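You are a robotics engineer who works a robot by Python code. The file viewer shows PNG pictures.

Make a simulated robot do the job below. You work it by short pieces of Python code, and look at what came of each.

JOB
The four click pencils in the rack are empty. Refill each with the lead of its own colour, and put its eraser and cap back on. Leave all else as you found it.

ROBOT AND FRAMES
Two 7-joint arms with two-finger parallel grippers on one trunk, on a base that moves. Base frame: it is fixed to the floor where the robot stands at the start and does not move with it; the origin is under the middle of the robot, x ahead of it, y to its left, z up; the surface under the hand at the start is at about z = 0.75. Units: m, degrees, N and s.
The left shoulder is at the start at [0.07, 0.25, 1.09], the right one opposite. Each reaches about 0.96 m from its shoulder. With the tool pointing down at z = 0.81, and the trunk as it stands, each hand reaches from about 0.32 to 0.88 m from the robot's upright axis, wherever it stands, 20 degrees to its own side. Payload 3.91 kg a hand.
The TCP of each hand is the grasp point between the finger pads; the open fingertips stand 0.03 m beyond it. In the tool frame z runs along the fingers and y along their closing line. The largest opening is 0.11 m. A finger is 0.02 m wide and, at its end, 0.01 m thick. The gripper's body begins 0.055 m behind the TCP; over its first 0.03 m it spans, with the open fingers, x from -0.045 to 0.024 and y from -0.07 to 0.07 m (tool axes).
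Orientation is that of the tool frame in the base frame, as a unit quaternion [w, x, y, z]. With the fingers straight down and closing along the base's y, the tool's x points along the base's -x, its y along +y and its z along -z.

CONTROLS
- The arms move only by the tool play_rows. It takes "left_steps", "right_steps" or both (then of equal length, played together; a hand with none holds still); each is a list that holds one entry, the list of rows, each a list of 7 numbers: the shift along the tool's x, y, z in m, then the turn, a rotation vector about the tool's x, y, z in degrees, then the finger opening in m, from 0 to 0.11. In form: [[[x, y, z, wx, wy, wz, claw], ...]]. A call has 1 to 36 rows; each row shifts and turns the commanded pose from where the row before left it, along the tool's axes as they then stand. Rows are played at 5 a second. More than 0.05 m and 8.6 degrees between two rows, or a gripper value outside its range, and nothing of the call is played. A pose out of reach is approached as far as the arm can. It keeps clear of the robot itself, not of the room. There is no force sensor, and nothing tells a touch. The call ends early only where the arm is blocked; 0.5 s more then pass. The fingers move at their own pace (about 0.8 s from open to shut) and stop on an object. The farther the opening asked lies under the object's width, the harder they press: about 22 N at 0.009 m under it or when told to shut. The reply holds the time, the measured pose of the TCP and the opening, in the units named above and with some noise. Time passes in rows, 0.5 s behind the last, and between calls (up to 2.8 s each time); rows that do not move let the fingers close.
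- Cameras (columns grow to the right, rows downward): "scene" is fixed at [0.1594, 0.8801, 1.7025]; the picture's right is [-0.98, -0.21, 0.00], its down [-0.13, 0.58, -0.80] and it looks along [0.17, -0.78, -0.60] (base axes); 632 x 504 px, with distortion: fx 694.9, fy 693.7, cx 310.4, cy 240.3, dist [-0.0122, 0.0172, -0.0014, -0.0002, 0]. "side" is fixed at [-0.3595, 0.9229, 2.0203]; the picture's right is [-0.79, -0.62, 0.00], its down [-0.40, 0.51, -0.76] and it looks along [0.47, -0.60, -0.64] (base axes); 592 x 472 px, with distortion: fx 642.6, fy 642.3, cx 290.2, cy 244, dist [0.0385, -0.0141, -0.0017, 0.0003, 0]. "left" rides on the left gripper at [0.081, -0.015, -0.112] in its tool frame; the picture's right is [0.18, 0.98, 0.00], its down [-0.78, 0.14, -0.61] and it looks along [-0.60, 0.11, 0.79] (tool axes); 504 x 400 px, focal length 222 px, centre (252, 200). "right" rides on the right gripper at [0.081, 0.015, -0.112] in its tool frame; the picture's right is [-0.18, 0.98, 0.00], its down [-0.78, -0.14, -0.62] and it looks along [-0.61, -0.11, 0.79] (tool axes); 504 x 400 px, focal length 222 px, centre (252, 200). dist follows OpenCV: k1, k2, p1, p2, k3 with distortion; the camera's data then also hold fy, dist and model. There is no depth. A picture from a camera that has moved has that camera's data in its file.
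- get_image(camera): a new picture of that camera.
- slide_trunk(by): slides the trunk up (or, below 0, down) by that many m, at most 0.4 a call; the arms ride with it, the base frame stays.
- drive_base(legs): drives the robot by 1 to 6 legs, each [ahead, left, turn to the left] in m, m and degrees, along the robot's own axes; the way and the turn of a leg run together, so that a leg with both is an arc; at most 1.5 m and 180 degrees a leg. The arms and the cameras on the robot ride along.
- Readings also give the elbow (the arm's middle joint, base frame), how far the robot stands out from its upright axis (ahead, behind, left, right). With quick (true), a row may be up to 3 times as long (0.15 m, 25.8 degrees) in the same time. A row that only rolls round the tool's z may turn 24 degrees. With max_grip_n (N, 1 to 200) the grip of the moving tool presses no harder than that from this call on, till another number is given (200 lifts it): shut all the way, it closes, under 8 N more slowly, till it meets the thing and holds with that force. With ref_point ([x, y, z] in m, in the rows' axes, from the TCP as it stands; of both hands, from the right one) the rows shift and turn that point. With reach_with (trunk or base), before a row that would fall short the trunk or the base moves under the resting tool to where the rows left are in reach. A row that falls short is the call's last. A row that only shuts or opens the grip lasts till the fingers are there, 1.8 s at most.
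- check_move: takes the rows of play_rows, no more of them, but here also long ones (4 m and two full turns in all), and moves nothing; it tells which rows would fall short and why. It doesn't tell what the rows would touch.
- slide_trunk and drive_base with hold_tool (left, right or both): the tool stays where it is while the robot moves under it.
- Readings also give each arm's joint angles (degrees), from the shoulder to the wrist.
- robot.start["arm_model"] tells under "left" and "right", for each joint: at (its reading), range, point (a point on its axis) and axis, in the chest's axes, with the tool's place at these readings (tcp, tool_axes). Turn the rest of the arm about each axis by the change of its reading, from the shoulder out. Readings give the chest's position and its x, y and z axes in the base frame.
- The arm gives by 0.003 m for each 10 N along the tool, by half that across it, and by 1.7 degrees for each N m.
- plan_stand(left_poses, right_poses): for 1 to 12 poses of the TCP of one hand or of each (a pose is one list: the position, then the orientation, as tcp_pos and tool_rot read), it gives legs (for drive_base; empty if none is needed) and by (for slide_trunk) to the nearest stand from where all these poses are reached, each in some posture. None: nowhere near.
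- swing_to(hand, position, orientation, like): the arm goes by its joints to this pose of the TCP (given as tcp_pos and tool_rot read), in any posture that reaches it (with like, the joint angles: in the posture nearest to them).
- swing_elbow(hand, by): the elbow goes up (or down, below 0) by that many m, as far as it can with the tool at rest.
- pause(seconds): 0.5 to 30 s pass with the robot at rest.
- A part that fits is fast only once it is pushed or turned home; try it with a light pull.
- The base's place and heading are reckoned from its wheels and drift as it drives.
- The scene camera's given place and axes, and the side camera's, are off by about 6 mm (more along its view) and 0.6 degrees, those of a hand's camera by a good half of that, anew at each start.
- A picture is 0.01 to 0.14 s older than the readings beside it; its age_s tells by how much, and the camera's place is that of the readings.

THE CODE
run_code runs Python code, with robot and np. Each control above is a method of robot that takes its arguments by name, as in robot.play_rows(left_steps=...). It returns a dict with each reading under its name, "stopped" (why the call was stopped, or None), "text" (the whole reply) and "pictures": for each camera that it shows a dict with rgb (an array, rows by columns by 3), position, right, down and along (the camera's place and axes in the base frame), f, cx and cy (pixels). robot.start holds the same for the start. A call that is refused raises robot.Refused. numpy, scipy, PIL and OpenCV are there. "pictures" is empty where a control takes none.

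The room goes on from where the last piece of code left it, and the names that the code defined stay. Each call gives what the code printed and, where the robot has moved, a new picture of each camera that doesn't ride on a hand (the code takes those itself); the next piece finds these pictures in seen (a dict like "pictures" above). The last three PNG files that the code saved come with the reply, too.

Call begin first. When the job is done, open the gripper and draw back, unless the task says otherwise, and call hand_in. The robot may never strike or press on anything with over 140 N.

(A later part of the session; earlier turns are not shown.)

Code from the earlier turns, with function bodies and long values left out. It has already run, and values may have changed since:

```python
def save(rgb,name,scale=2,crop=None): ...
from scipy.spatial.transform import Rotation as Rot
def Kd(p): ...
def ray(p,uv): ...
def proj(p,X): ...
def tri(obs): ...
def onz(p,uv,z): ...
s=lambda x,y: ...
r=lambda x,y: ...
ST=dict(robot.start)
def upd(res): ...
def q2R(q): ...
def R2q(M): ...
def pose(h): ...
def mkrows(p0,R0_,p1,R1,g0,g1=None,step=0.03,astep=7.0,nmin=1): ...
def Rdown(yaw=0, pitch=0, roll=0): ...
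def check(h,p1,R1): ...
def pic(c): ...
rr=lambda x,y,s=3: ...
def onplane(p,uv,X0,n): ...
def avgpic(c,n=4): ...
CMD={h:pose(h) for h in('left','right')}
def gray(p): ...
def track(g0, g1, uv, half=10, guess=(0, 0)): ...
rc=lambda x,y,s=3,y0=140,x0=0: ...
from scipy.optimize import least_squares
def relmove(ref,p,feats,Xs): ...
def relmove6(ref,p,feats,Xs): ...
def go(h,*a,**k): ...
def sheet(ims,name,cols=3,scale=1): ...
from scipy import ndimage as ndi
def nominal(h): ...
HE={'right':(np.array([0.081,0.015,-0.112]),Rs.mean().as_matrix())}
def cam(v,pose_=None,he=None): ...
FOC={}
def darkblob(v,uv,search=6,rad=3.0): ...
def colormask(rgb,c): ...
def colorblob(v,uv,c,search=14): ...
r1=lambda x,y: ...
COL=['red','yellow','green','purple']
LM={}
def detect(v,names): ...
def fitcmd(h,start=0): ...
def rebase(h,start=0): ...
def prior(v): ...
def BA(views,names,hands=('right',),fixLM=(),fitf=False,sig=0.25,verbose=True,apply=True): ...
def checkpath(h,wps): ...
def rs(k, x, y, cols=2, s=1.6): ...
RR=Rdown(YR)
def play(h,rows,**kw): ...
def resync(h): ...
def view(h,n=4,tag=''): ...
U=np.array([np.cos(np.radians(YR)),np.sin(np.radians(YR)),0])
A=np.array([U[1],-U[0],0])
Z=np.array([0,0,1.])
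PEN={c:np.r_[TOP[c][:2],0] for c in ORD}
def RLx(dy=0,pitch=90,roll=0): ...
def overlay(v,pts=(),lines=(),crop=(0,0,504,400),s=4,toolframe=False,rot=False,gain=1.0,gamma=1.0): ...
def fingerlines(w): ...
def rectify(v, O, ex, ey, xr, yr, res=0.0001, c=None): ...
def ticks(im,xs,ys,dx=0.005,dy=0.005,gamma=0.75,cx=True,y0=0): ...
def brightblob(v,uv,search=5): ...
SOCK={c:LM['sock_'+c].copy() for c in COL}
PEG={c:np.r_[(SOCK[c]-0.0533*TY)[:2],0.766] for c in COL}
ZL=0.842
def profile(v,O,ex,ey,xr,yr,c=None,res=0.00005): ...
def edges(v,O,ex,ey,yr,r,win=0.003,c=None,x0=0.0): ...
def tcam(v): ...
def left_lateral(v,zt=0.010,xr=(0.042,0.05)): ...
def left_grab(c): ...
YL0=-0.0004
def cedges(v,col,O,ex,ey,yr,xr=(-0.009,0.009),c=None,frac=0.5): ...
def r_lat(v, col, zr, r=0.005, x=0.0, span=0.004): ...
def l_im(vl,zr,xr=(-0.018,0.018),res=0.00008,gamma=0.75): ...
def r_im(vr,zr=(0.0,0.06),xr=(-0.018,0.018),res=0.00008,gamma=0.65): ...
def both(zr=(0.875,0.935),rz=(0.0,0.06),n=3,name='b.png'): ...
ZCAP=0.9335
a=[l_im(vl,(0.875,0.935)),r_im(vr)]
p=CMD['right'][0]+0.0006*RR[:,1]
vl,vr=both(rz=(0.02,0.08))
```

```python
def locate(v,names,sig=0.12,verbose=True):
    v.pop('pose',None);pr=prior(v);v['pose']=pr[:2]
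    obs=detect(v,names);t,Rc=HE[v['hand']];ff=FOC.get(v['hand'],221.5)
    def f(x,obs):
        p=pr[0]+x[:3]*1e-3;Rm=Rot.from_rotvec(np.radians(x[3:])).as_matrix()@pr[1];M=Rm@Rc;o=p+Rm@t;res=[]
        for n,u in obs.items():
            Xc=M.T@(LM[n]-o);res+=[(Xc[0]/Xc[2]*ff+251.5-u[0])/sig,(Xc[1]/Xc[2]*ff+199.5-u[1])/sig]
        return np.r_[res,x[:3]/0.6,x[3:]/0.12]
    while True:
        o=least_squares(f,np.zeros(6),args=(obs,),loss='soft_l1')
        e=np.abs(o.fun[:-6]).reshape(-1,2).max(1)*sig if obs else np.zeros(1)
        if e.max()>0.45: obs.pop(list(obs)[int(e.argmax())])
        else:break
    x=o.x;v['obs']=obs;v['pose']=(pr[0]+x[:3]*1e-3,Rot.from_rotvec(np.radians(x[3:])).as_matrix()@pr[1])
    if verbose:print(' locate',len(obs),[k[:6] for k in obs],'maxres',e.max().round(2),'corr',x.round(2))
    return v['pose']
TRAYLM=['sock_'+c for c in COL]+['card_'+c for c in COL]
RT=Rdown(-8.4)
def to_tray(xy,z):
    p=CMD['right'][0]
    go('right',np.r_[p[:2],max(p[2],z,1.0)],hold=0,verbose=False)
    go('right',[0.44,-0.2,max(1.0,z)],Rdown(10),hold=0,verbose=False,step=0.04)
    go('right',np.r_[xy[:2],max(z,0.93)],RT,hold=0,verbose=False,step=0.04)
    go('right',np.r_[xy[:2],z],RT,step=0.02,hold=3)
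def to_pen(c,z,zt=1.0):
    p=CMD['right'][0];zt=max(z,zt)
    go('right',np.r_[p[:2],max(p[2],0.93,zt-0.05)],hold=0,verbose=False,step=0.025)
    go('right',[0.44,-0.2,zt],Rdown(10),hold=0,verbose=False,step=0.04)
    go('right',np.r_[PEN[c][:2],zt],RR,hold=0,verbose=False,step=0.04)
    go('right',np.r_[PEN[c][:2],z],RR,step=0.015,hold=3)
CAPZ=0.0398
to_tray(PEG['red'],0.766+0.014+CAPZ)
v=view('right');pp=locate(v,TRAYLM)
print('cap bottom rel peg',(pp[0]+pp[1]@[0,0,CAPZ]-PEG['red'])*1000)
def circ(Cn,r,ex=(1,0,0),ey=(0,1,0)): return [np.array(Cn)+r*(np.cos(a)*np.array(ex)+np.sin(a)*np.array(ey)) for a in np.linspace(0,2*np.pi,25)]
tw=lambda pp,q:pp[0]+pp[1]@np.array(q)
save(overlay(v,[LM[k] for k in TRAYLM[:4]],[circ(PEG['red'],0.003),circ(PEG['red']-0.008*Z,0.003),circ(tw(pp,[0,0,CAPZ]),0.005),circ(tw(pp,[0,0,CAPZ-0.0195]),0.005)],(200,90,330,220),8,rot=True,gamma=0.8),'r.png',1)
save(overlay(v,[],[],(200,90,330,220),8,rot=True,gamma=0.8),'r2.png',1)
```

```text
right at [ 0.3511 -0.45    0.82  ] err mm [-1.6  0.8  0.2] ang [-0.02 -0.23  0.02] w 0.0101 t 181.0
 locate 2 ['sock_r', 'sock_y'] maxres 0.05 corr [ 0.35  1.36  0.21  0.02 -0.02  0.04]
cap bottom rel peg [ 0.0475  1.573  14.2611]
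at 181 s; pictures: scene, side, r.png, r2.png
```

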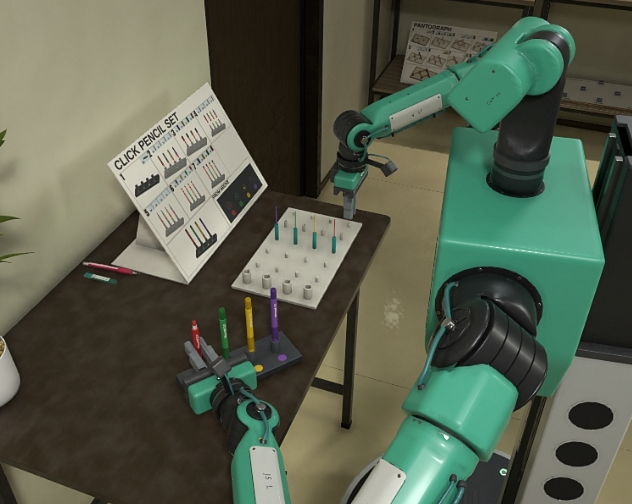

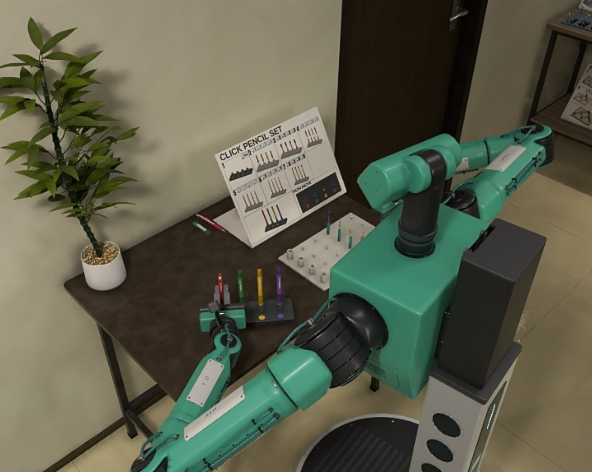

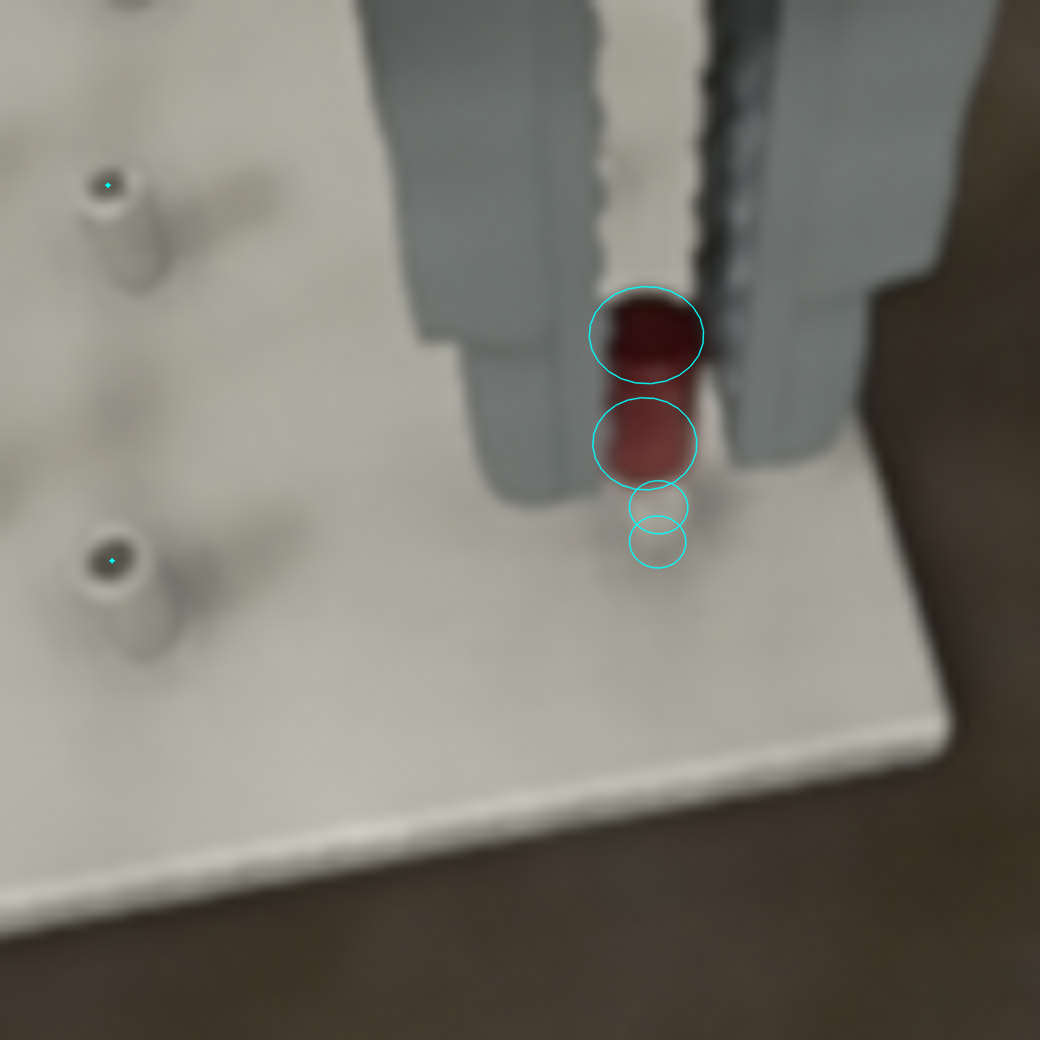

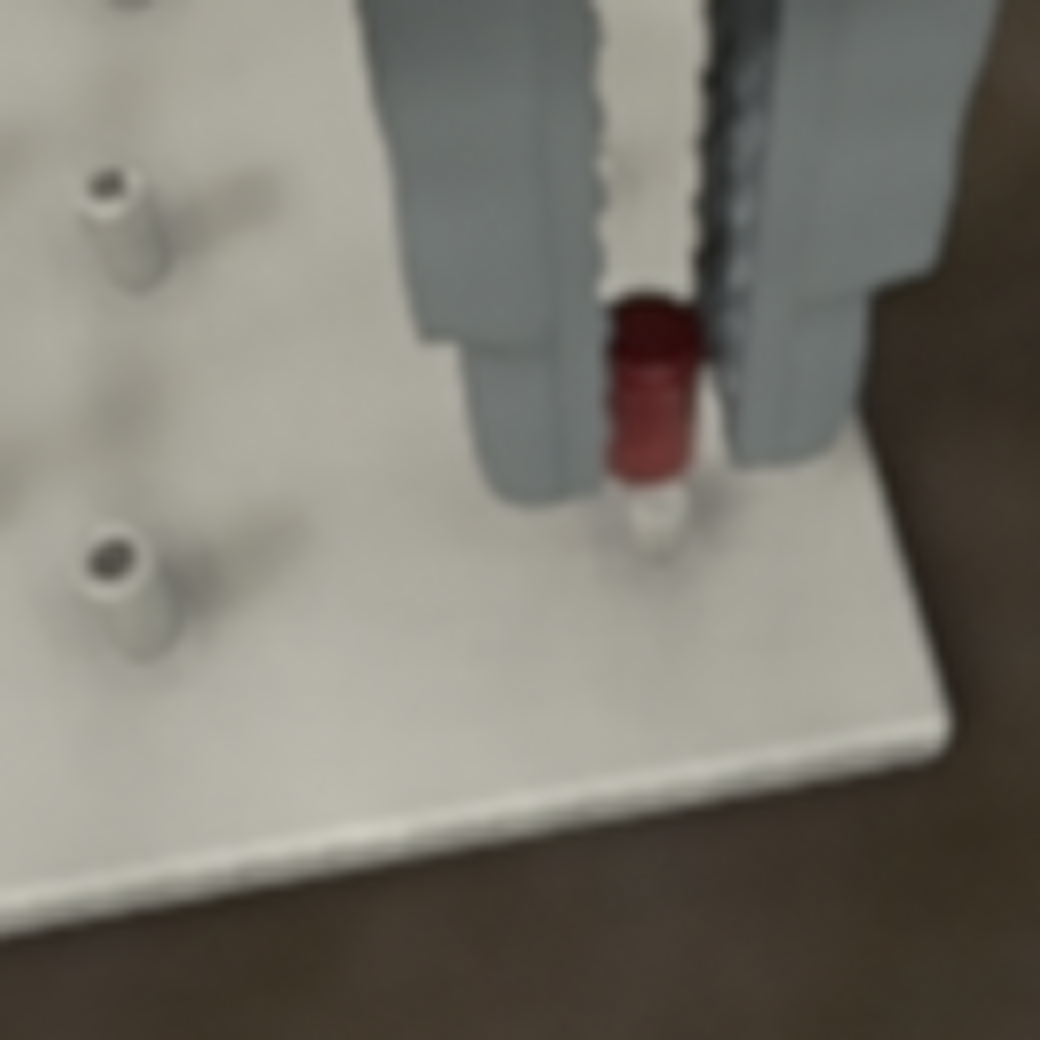

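```python
YR0=-0.0003
def tray_servo(target,off,tol=0.00035,n=8,gain=0.7,ztol=0.0008):
    # bring tool point `off` to `target` (base), judged by the landmarks
    for i in range(n):
        v=view('right',3);pp=locate(v,TRAYLM,verbose=False);e=np.array(target)-tw(pp,off)
        print('  servo',len(v['obs']),(e*1000).round(2))
        if np.linalg.norm(e[:2])<tol and abs(e[2])<ztol:break
        if i<n-1: go('right',CMD['right'][0]+gain*e,hold=2,verbose=False)
    return v,e
def tray_look(off,target,name=None,r=0.005):
    v=view('right',3);pp=locate(v,TRAYLM,verbose=False);e=tw(pp,off)-np.array(target)
    print('  at',len(v['obs']),(e*1000).round(2),'read z',ST['right_tcp_pos'][2],'cmd z',CMD['right'][0][2].round(4))
    return v,e
def rcrop(v,lines=(),s=7): return overlay(v,[],lines,(215,105,290,185),s,rot=True,gamma=0.8)
off=np.array([0,YR0,CAPZ])
go('right',CMD['right'][0]+[0,-0.0013,-0.011],step=0.004,hold=2)
v,e=tray_servo(PEG['red']+0.0025*Z,off)
ims=[rcrop(v)]
go('right',CMD['right'][0]-0.005*Z,step=0.0015,hold=2)
v,e=tray_look(off,PEG['red']);ims.append(rcrop(v,[circ(tw(v['pose'],off),0.005),circ(tw(v['pose'],off-0.0195*Z),0.005)]))
sheet(ims,'r.png',2)
```

```text
right at [ 0.3519 -0.4503  0.8099] err mm [-0.8  1.8  1.1] ang [-0.23  0.02  0.14] w 0.0101 t 182.7
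  servo 2 [-0.71 -0.32 -1.46]
  servo 2 [-0.08 -0.17 -0.82]
  servo 2 [-0.31  0.42  0.13]
  servo 2 [-0.63 -0.34  0.35]
  servo 2 [-0.02  0.68 -0.14]
  servo 2 [-0.76 -0.26  0.55]
  servo 2 [ 1.01 -0.54 -0.11]
  servo 2 [ 1.19 -0.16 -0.37]
right at [ 0.351  -0.4517  0.8038] err mm [-0.6  0.8  1.1] ang [0.24 0.1  0.02] w 0.0101 t 192.8
  at 2 [-0.47 -0.81 -1.8 ] read z 0.8038 cmd z 0.8027
at 193 s; pictures: scene, side, r.png
```

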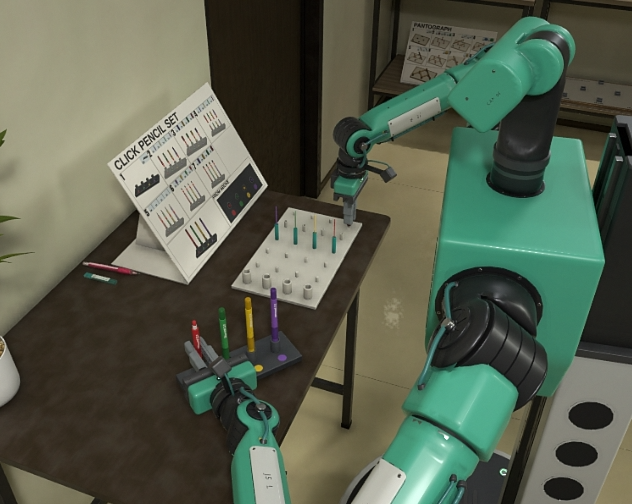

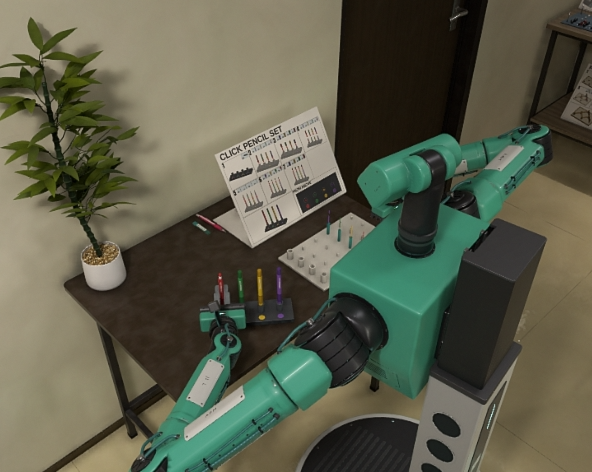

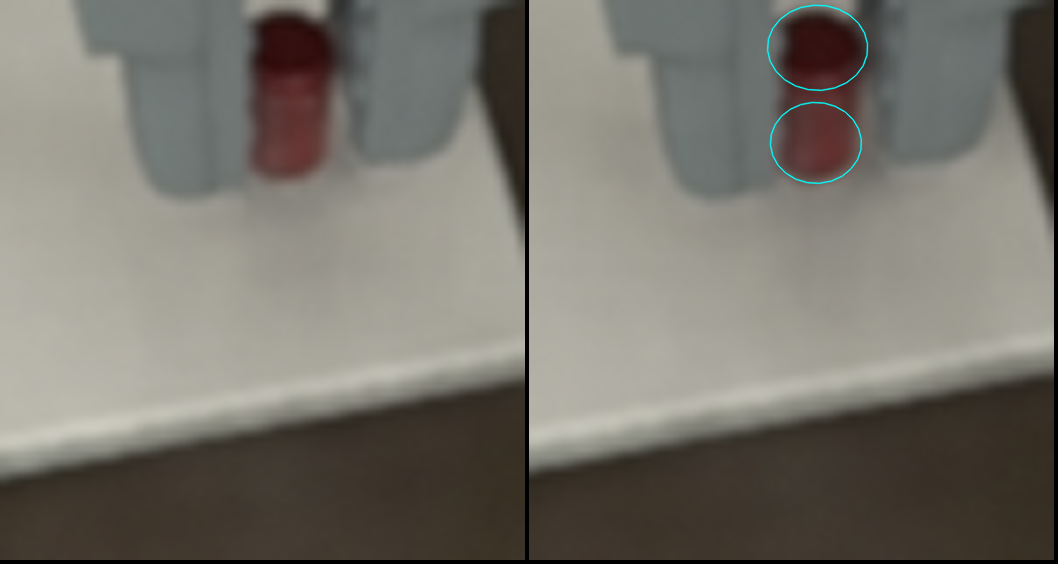

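```python
ims=[]
for dz,dxy in[(0.002,[0.0003,0.0004,0]),(0.002,[0,0,0]),(0.0015,[0,0,0])]:
    go('right',CMD['right'][0]-dz*Z+dxy,step=0.001,hold=2,verbose=False)
    v,e=tray_look(off,PEG['red']);ims.append(rcrop(v,[circ(tw(v['pose'],off),0.005),circ(tw(v['pose'],off-0.0195*Z),0.005)]))
sheet(ims,'r.png',3)
```

```text
at 2 [ 0.3  -0.29 -4.2 ] read z 0.8021 cmd z 0.8007
  at 2 [-0.44  0.01 -6.69] read z 0.7985 cmd z 0.7987
  at 2 [-0.07 -0.27 -7.31] read z 0.7984 cmd z 0.7972
at 196 s; pictures: scene, side, r.png
```

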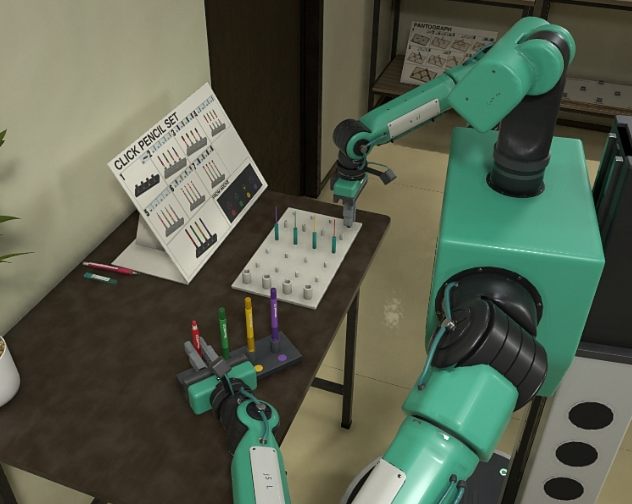

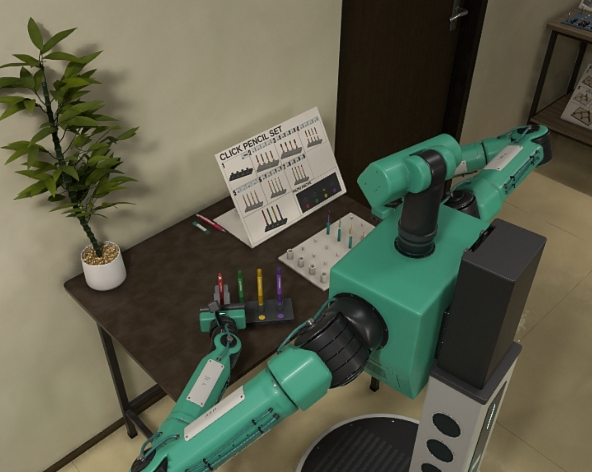

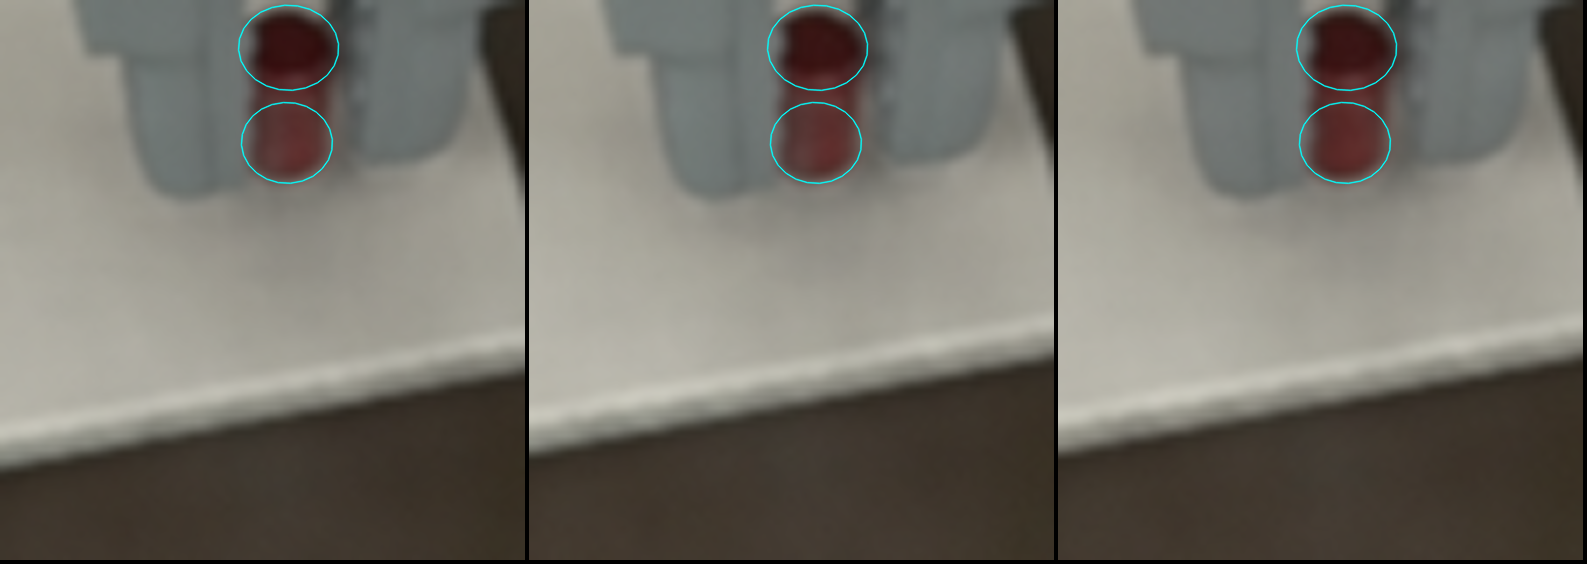

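```python
PARK={}
PARK['cap_red']=CMD['right'][0].copy()
go('right',g=0.022,hold=3)
v,e=tray_look(off,PEG['red']);ims=[rcrop(v)]
go('right',CMD['right'][0]+0.03*Z,step=0.01,hold=3)
v,e=tray_look(off,PEG['red']);ims.append(rcrop(v,[circ(PEG['red']-0.008*Z,0.005),circ(PEG['red']+0.0115*Z,0.005)]))
sheet(ims,'r.png',2)
go('right',g=0.018,hold=1)
to_pen('red',0.945)
vl,vr=both(rz=(0.01,0.07))
print(r_lat(vr,'red',(0.032,0.042),r=0.003))
```

```text
right at [ 0.3521 -0.4529  0.797 ] err mm [ 0.2 -0.8 -0.2] ang [0.02 0.23 0.02] w 0.0222 t 197.5
  at 2 [-0.62 -1.05 -7.21] read z 0.797 cmd z 0.7972
right at [ 0.3513 -0.4501  0.8274] err mm [-0.6  2.   0.2] ang [0.01 0.11 0.02] w 0.0222 t 199.0
  at 2 [-0.86  0.17 22.07] read z 0.8274 cmd z 0.8272
right at [ 0.3518 -0.4504  0.8274] err mm [-0.1  1.7  0.2] ang [0.02 0.23 0.02] w 0.0183 t 199.8
right at [0.5236 0.0899 0.9447] err mm [ 1.6  1.5 -0.3] ang [ 0.04 -0.11  0.11] w 0.0183 t 207.6
[0.56 5.3  0.52 5.55]
at 208 s; pictures: scene, side, r.png, b.png
```

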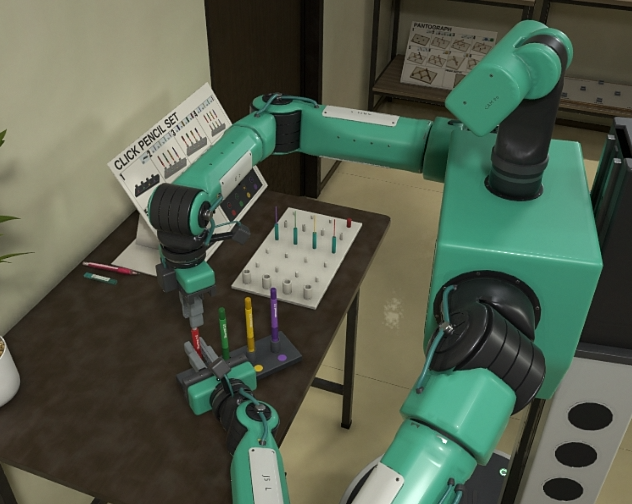

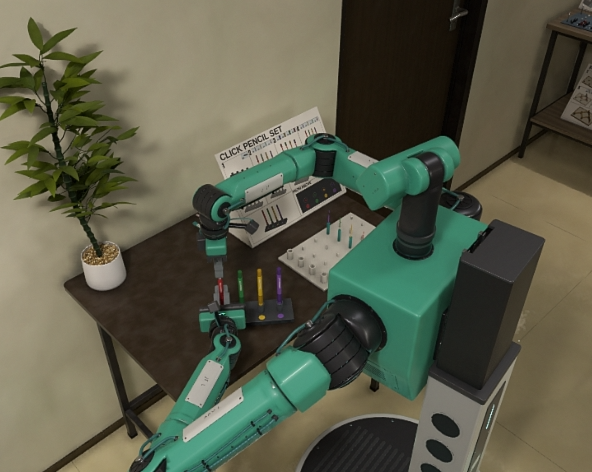

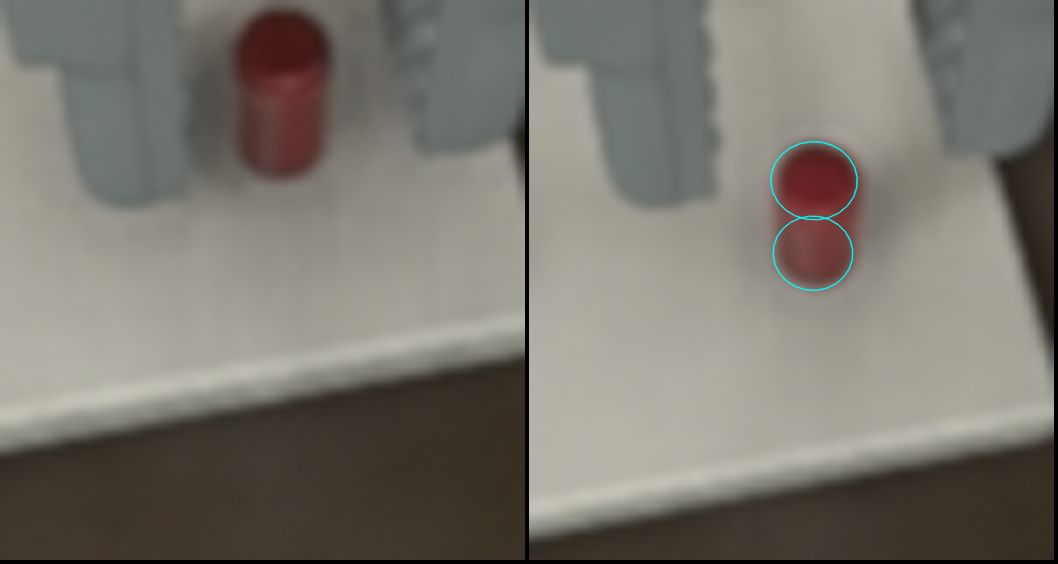

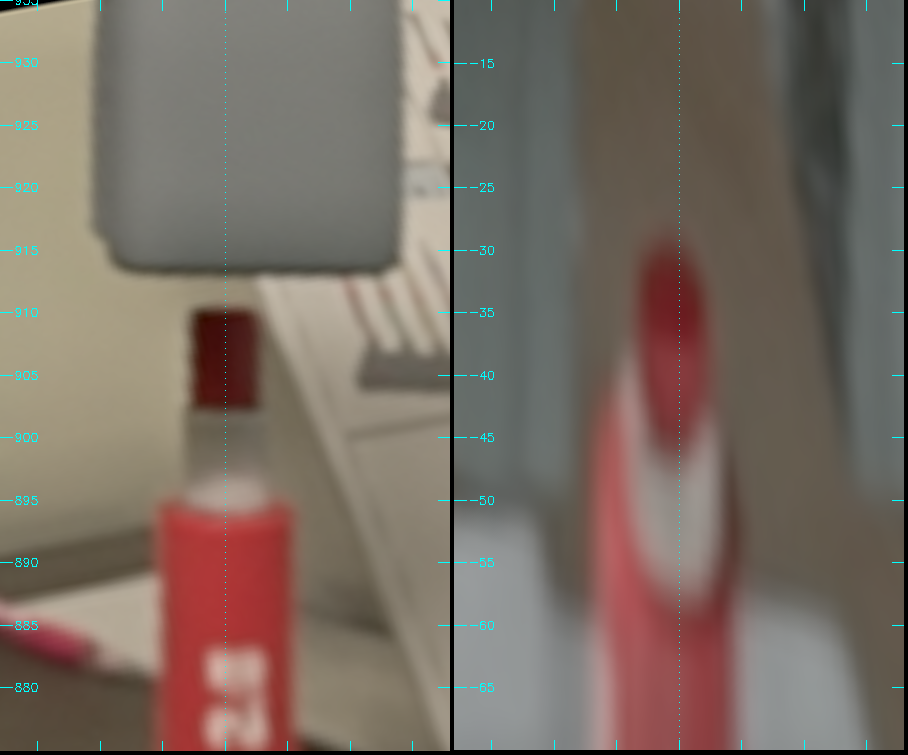

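```python
def settle(measure,tol=0.0004,n=6,nmin=1,h='right',prior_=None):
    # measure() -> base-frame correction; running mean of the ideal command
    cs=[] if prior_ is None else list(prior_)
    for i in range(n):
        e=measure();cs.append(CMD[h][0]+e);print('   err mm',(e*1000).round(2))
        if np.abs(e).max()<tol and i+1>=nmin:break
        if i<n-1:
            t=np.mean(cs,0)
            if np.linalg.norm(t-CMD[h][0])<0.0007:
                go(h,t+0.0015*Z,hold=0,verbose=False)
            go(h,t,hold=2,verbose=False)
    return np.mean(cs,0),e
ZER=0.9343
go('right',PEN['red']+ZER*Z+0.0008*RR[:,1]+0.0005*U,step=0.004,hold=3)
def m_er(c):
    def f():
        vr=view('right',3);m=r_lat(vr,c,(0.022,0.031),r=0.003);print('   ',m)
        return ((m[0]+m[2])/2*1e-3-YR0)*RR[:,1]
    return f
cstar,e=settle(m_er('red'))
vl,vr=both(name=None);a=[l_im(vl,(0.875,0.935)),r_im(vr)]
go('right',g=0.010,hold=2)
go('right',g=0.0,hold=6,max_grip_n=15)
vl,vr=both(name=None)
sheet(a+[l_im(vl,(0.875,0.935)),r_im(vr)],'a.png',4)
```

```text
right at [0.5216 0.0898 0.9332] err mm [-0.2  0.5 -1.1] ang [-0.02 -0.26  0.11] w 0.0183 t 208.9
    [0.32 5.65 0.32 5.55]
   err mm [-0.43  0.44  0.  ]
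    [-0.28  5.5  -0.33  5.65]
   err mm [ 0. -0. -0.]
right at [0.5225 0.0905 0.9334] err mm [ 1.1  0.7 -0.9] ang [-0.17 -0.19  0.11] w 0.0106 t 211.1
right at [0.5229 0.0901 0.9334] err mm [ 1.5  0.3 -0.9] ang [-0.15  0.06  0.11] w 0.0052 t 213.1
at 213 s; pictures: scene, side, a.png
```

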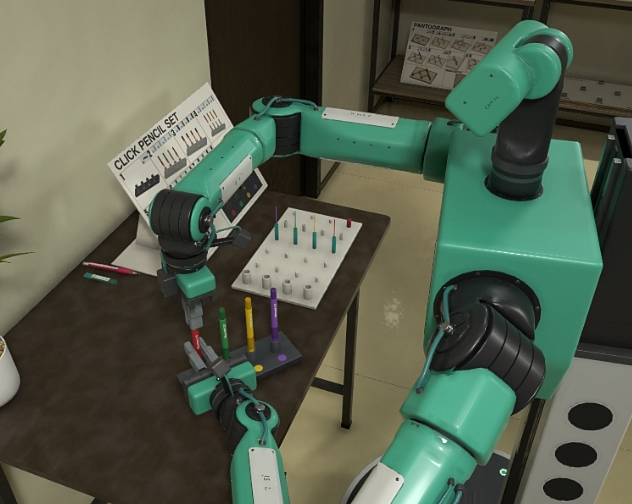

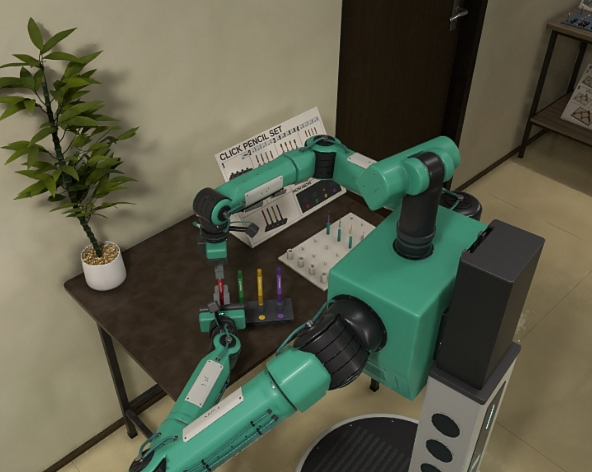

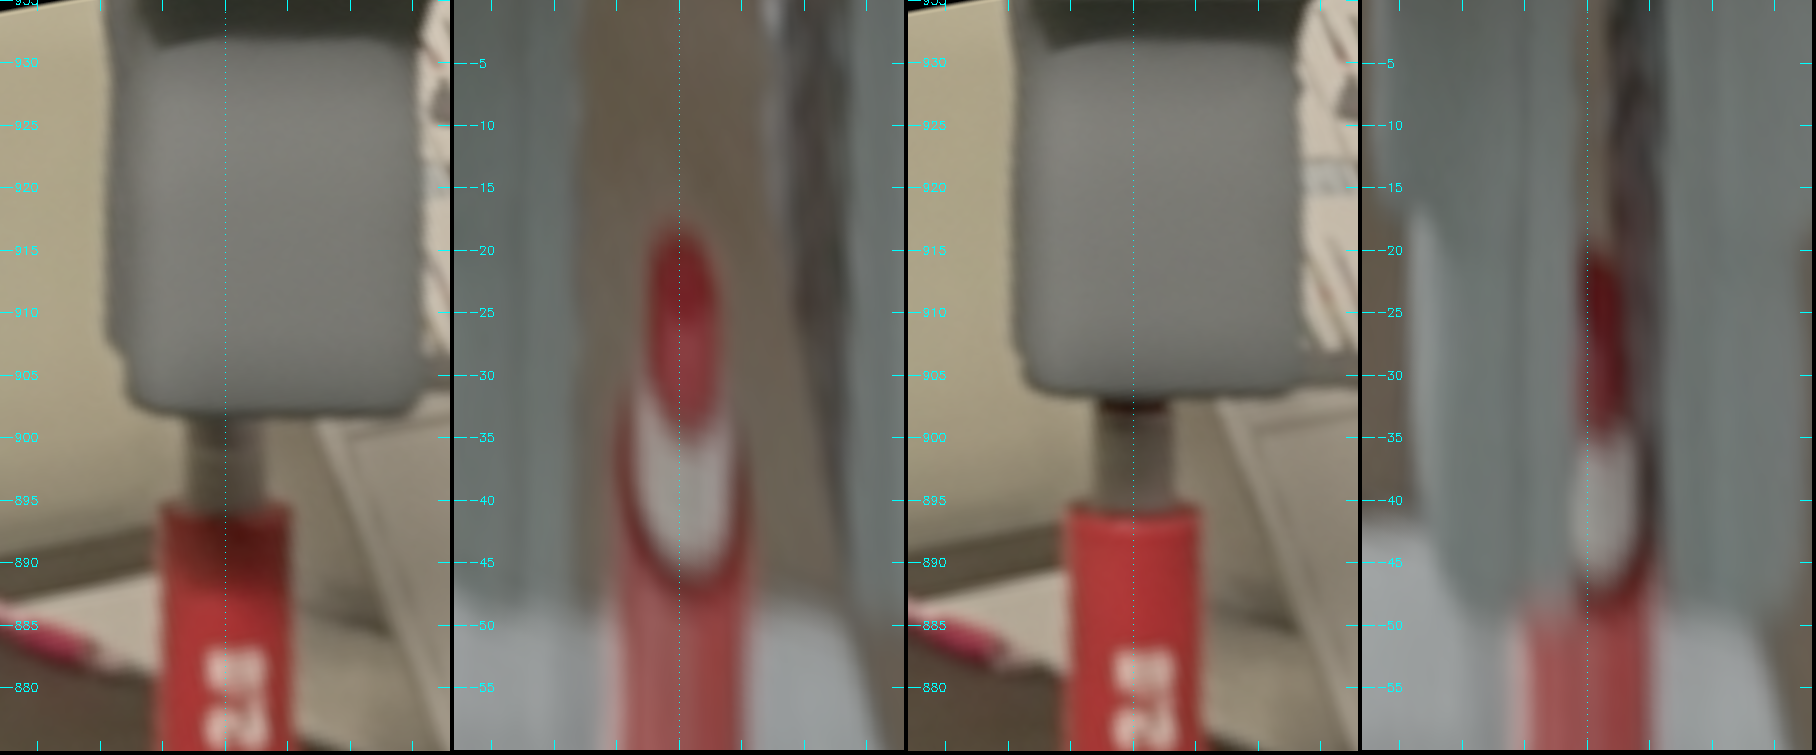

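```python
ERCMD={'red':CMD['right'][0].copy()}
a=[]
p=CMD['right'][0].copy()
for dz in(0.004,0.008,0.016):
    go('right',p+dz*Z,step=0.001,hold=2)
    vl,vr=both(name=None);a.append(l_im(vl,(0.885,0.93),gamma=0.6))
sheet(a+[r_im(vr,(0.015,0.06))],'a.png',4)
save(overlay(vr,[],[],(230,105,275,175),12,rot=True,gamma=0.6),'r.png',1)
```

```text
right at [0.5227 0.0905 0.9382] err mm [ 1.3  0.7 -0.1] ang [-0.15  0.06  0.11] w 0.0052 t 214.6
right at [0.5233 0.0915 0.9422] err mm [ 1.9  1.7 -0.1] ang [-0.15  0.06  0.11] w 0.0052 t 216.1
right at [0.5228 0.09   0.9501] err mm [ 1.4  0.2 -0.2] ang [-0.15  0.06  0.11] w 0.0052 t 218.4
at 218 s; pictures: scene, side, a.png, r.png
```

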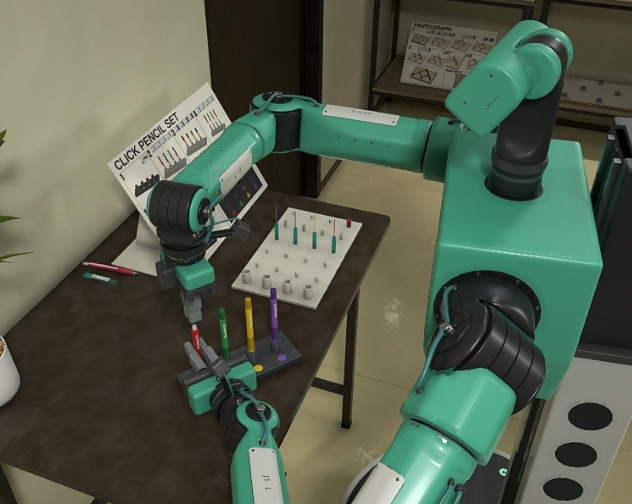

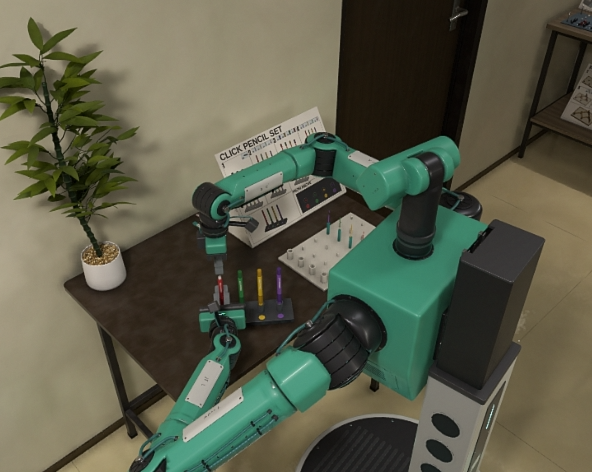

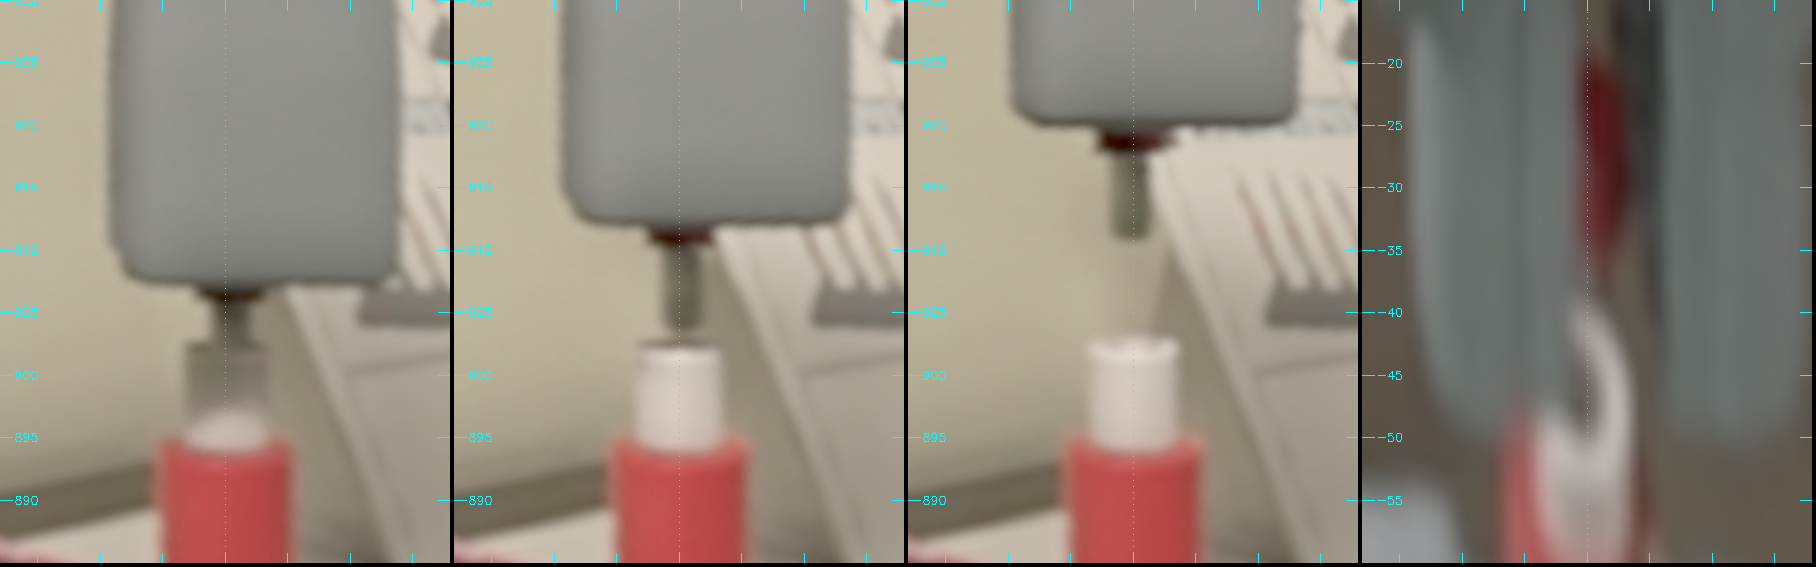

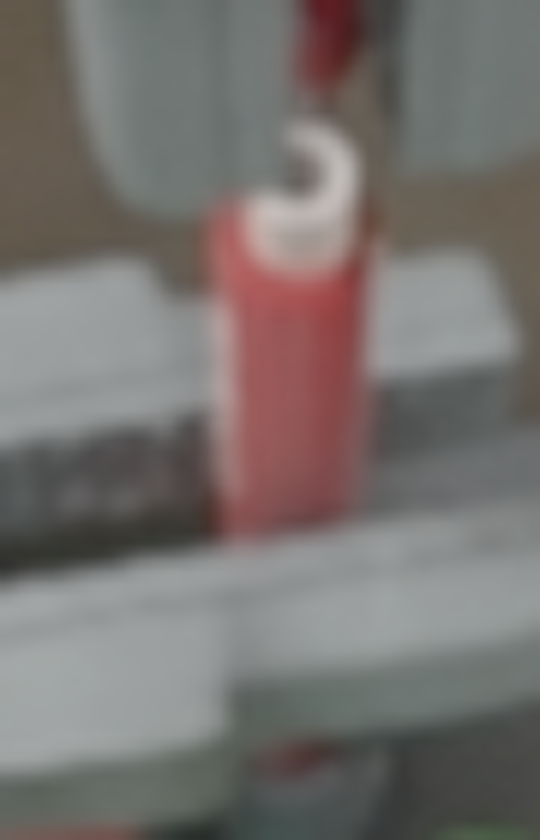

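```python
RT2=Rdown(-98.4)
def to_tray(xy,z,Rm=RT,zs=0.93):
    p=CMD['right'][0]
    go('right',np.r_[p[:2],max(p[2],z,1.0)],hold=0,verbose=False,step=0.02)
    go('right',[0.44,-0.2,max(1.0,z)],Rdown(10) if Rm is RT else Rdown(-20),hold=0,verbose=False,step=0.04)
    go('right',np.r_[xy[:2],max(z,zs)],Rm,hold=0,verbose=False,step=0.04)
    go('right',np.r_[xy[:2],z],Rm,step=0.02,hold=3)
def to_pen(c,z,zt=1.0,zs=0.93):
    p=CMD['right'][0];zt=max(z,zt)
    go('right',np.r_[p[:2],max(p[2],zs,zt-0.05)],hold=0,verbose=False,step=0.025)
    go('right',[0.44,-0.2,zt],Rdown(-10),hold=0,verbose=False,step=0.04)
    go('right',np.r_[PEN[c][:2],zt],RR,hold=0,verbose=False,step=0.04)
    go('right',np.r_[(PEN[c]+PB)[:2],z],RR,step=0.015,hold=3)
PB=0.0008*RR[:,1]+0.0005*U
ERZ=0.0395
offe=np.array([-0.0004,YR0,ERZ])
to_tray(SOCK['red'],SOCK['red'][2]+0.012+ERZ,RT2)
v=view('right');pp=locate(v,TRAYLM);print((tw(pp,offe)-SOCK['red'])*1000)
save(overlay(v,[LM[k] for k in TRAYLM[:4]],[circ(SOCK['red'],0.004),circ(tw(pp,offe),0.0015),circ(tw(pp,offe-0.0072*Z),0.003),circ(tw(pp,offe-0.015*Z),0.003)],(190,60,440,220),5,rot=True,gamma=0.8),'r.png',1)
save(overlay(v,[],[],(225,105,290,185),12,rot=True,gamma=0.8),'r2.png',1)
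```

```text
right at [ 0.3611 -0.3977  0.8258] err mm [0.7 0.4 0. ] ang [-0.01 -0.16  0.21] w 0.0052 t 227.4
 locate 4 ['sock_r', 'sock_y', 'sock_g', 'sock_p'] maxres 0.09 corr [ 2.18 -0.43  0.07 -0.02 -0.05 -0.01]
[ 2.0918 -0.703  12.0814]
at 227 s; pictures: scene, side, r.png, r2.png
```

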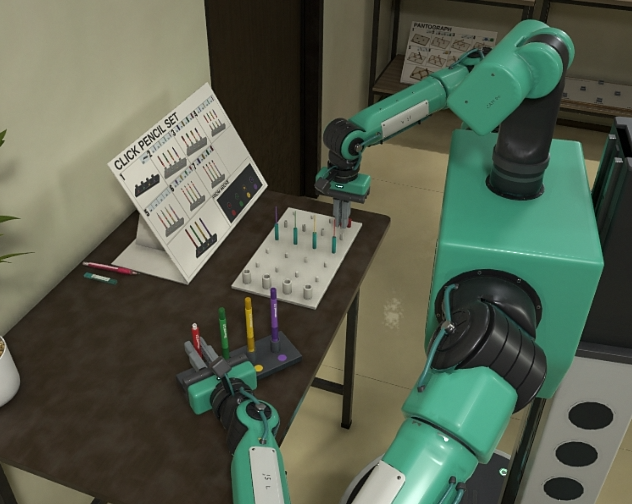

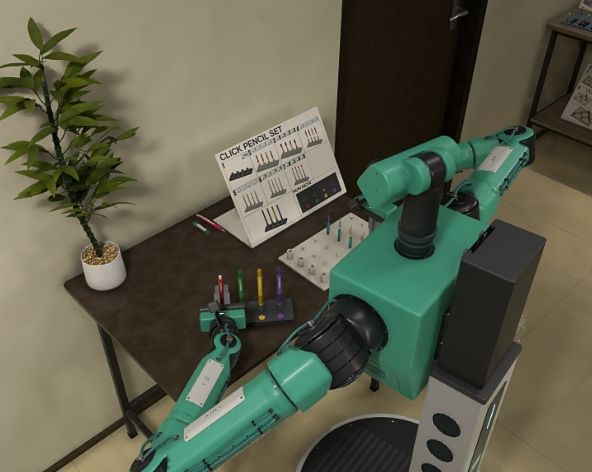

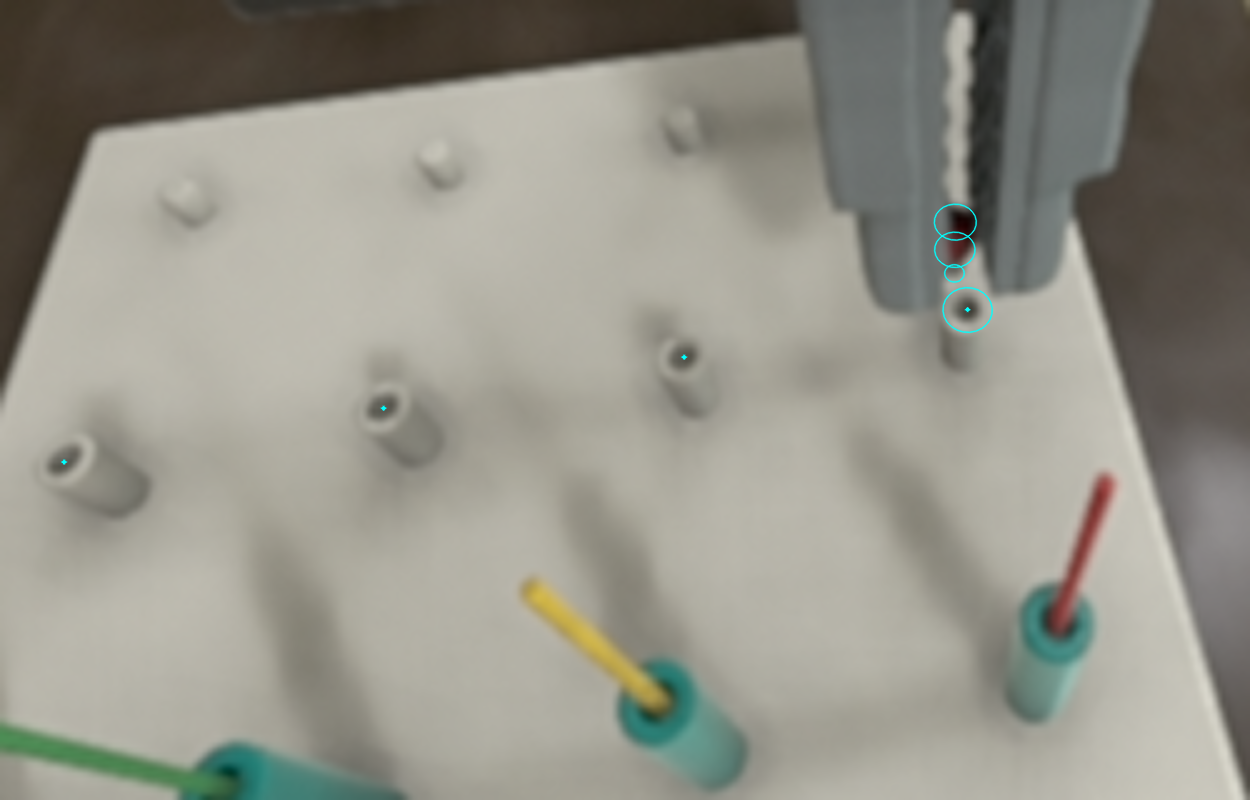

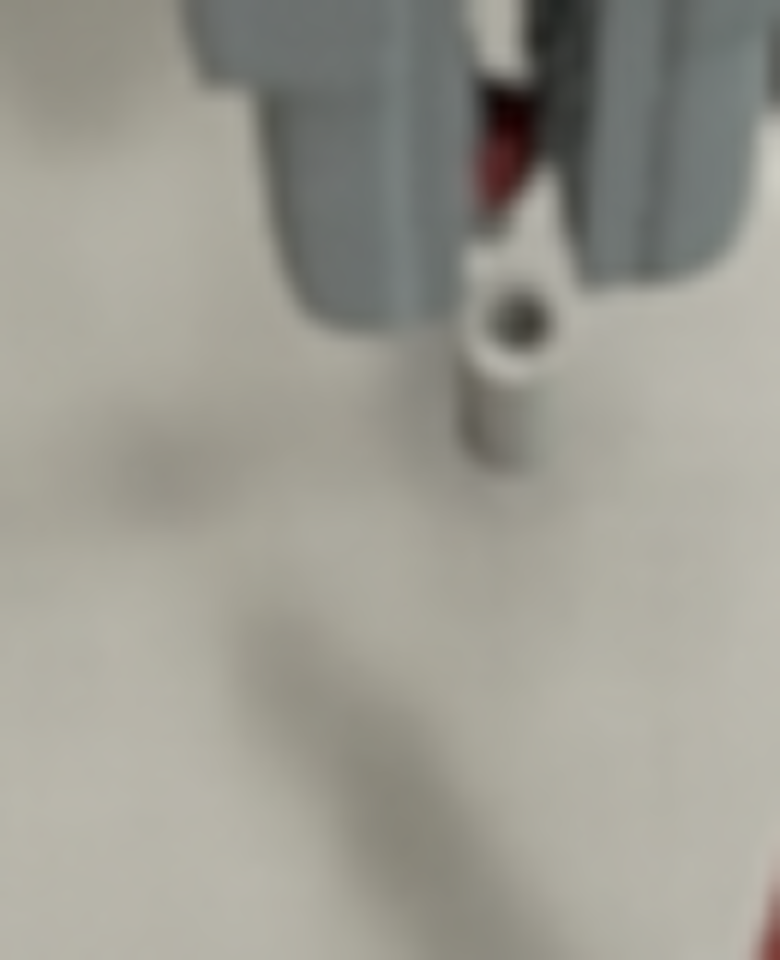

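```python
def m_tray(target,off,skip=()):
    names=[n for n in TRAYLM if n not in skip]
    def f():
        v=view('right',3);pp=locate(v,names,verbose=False);assert len(v['obs'])>=2
        return np.array(target)-tw(pp,off)
    return f
def tray_look(off,target,skip=()):
    v=view('right',3);pp=locate(v,[n for n in TRAYLM if n not in skip],verbose=False);e=tw(pp,off)-np.array(target)
    print('  at',len(v['obs']),(e*1000).round(2),'read z',ST['right_tcp_pos'][2],'cmd z',CMD['right'][0][2].round(4))
    return v,e
go('right',CMD['right'][0]+[-0.0016,0.0004,-0.0095],step=0.004,hold=2)
cstar,e=settle(m_tray(SOCK['red']+0.0025*Z,offe,['sock_red']),tol=0.0005,n=6,nmin=4)
print(cstar,cstar-(SOCK['red']+(0.0025+ERZ)*Z))
def rcrop2(v,lines=(),s=10): return overlay(v,[],lines,(228,115,275,175),s,rot=True,gamma=0.7)
v,e=tray_look(offe,SOCK['red'],['sock_red']);ims=[rcrop2(v)]
for dz in(0.002,0.004):
    go('right',cstar-dz*Z,step=0.001,hold=2,verbose=False)
    v,e=tray_look(offe,SOCK['red'],['sock_red']);ims.append(rcrop2(v))
sheet(ims,'r.png',3)
```

```text
right at [ 0.3579 -0.3972  0.816 ] err mm [-0.9  0.5 -0.3] ang [ 0.07 -0.09  0.12] w 0.0052 t 228.5
   err mm [ 0.65 -0.13 -0.12]
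   err mm [ 0.24  0.03 -0.41]
   err mm [-0.25 -0.03 -0.36]
   err mm [-0.69  0.13 -0.58]
   err mm [-0.1   0.44  0.24]
[ 0.3593 -0.3977  0.8157] [-0.0011  0.0004 -0.0005]
  at 3 [ 0.1  -0.44  2.28] read z 0.8155 cmd z 0.8157
  at 3 [ 0.37 -0.3   0.69] read z 0.8132 cmd z 0.8137
  at 3 [ 0.57  0.12 -1.17] read z 0.8128 cmd z 0.8117
at 235 s; pictures: scene, side, r.png
```

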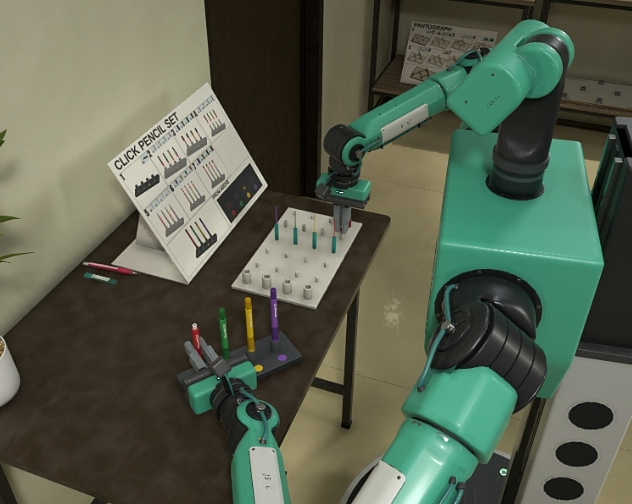

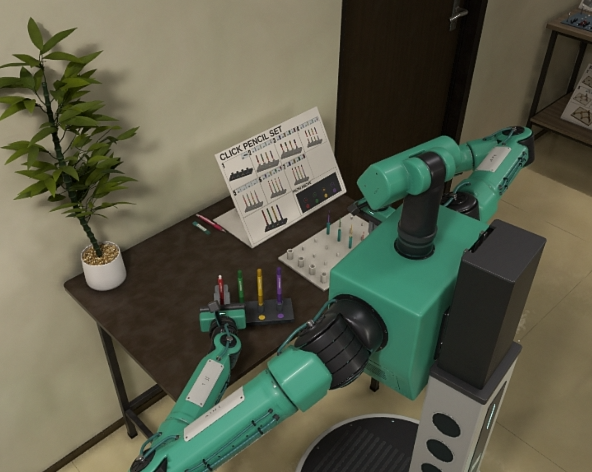

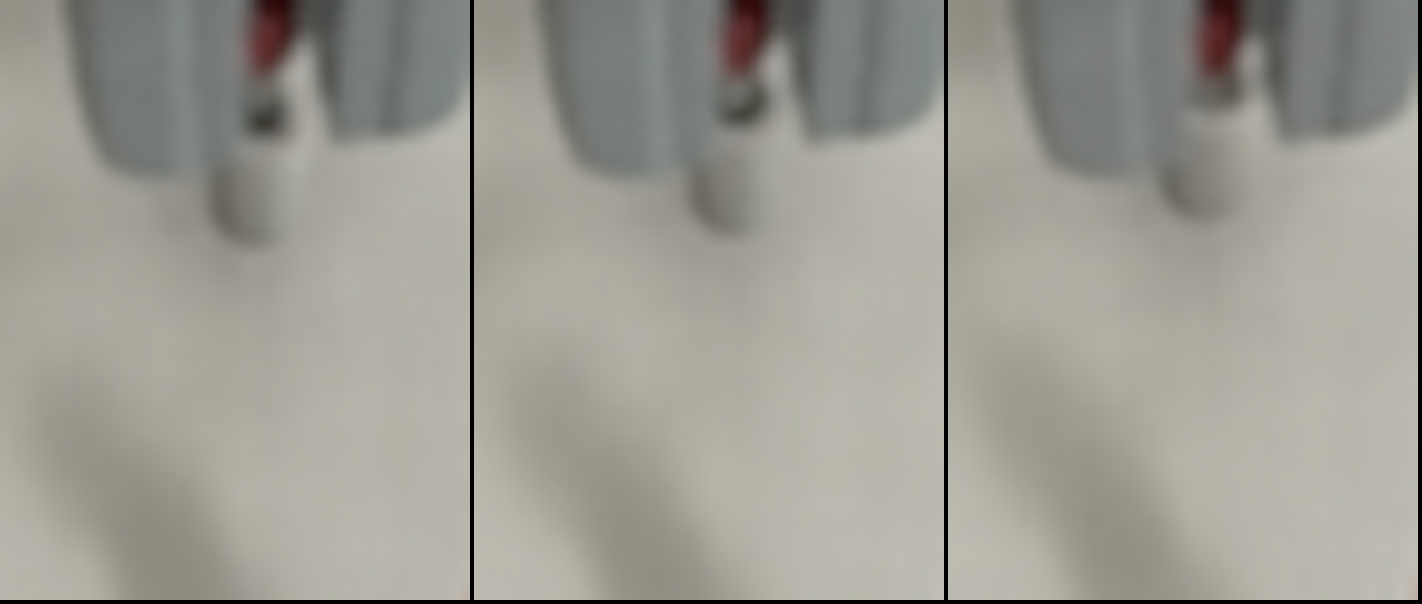

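```python
ims=[]
for dz in(0.006,0.008,0.0092):
    go('right',cstar-dz*Z+[-0.0002,0,0],step=0.001,hold=2,verbose=False)
    v,e=tray_look(offe,SOCK['red'],['sock_red']);ims.append(overlay(v,[],[],(228,115,275,185),10,rot=True,gamma=0.7))
sheet(ims,'r.png',3)
```

```text
at 3 [ 0.47 -0.44 -3.95] read z 0.8099 cmd z 0.8097
  at 3 [-0.07  0.18 -5.65] read z 0.8081 cmd z 0.8077
  at 3 [-0.09 -0.02 -6.9 ] read z 0.807 cmd z 0.8065
at 238 s; pictures: scene, side, r.png
```

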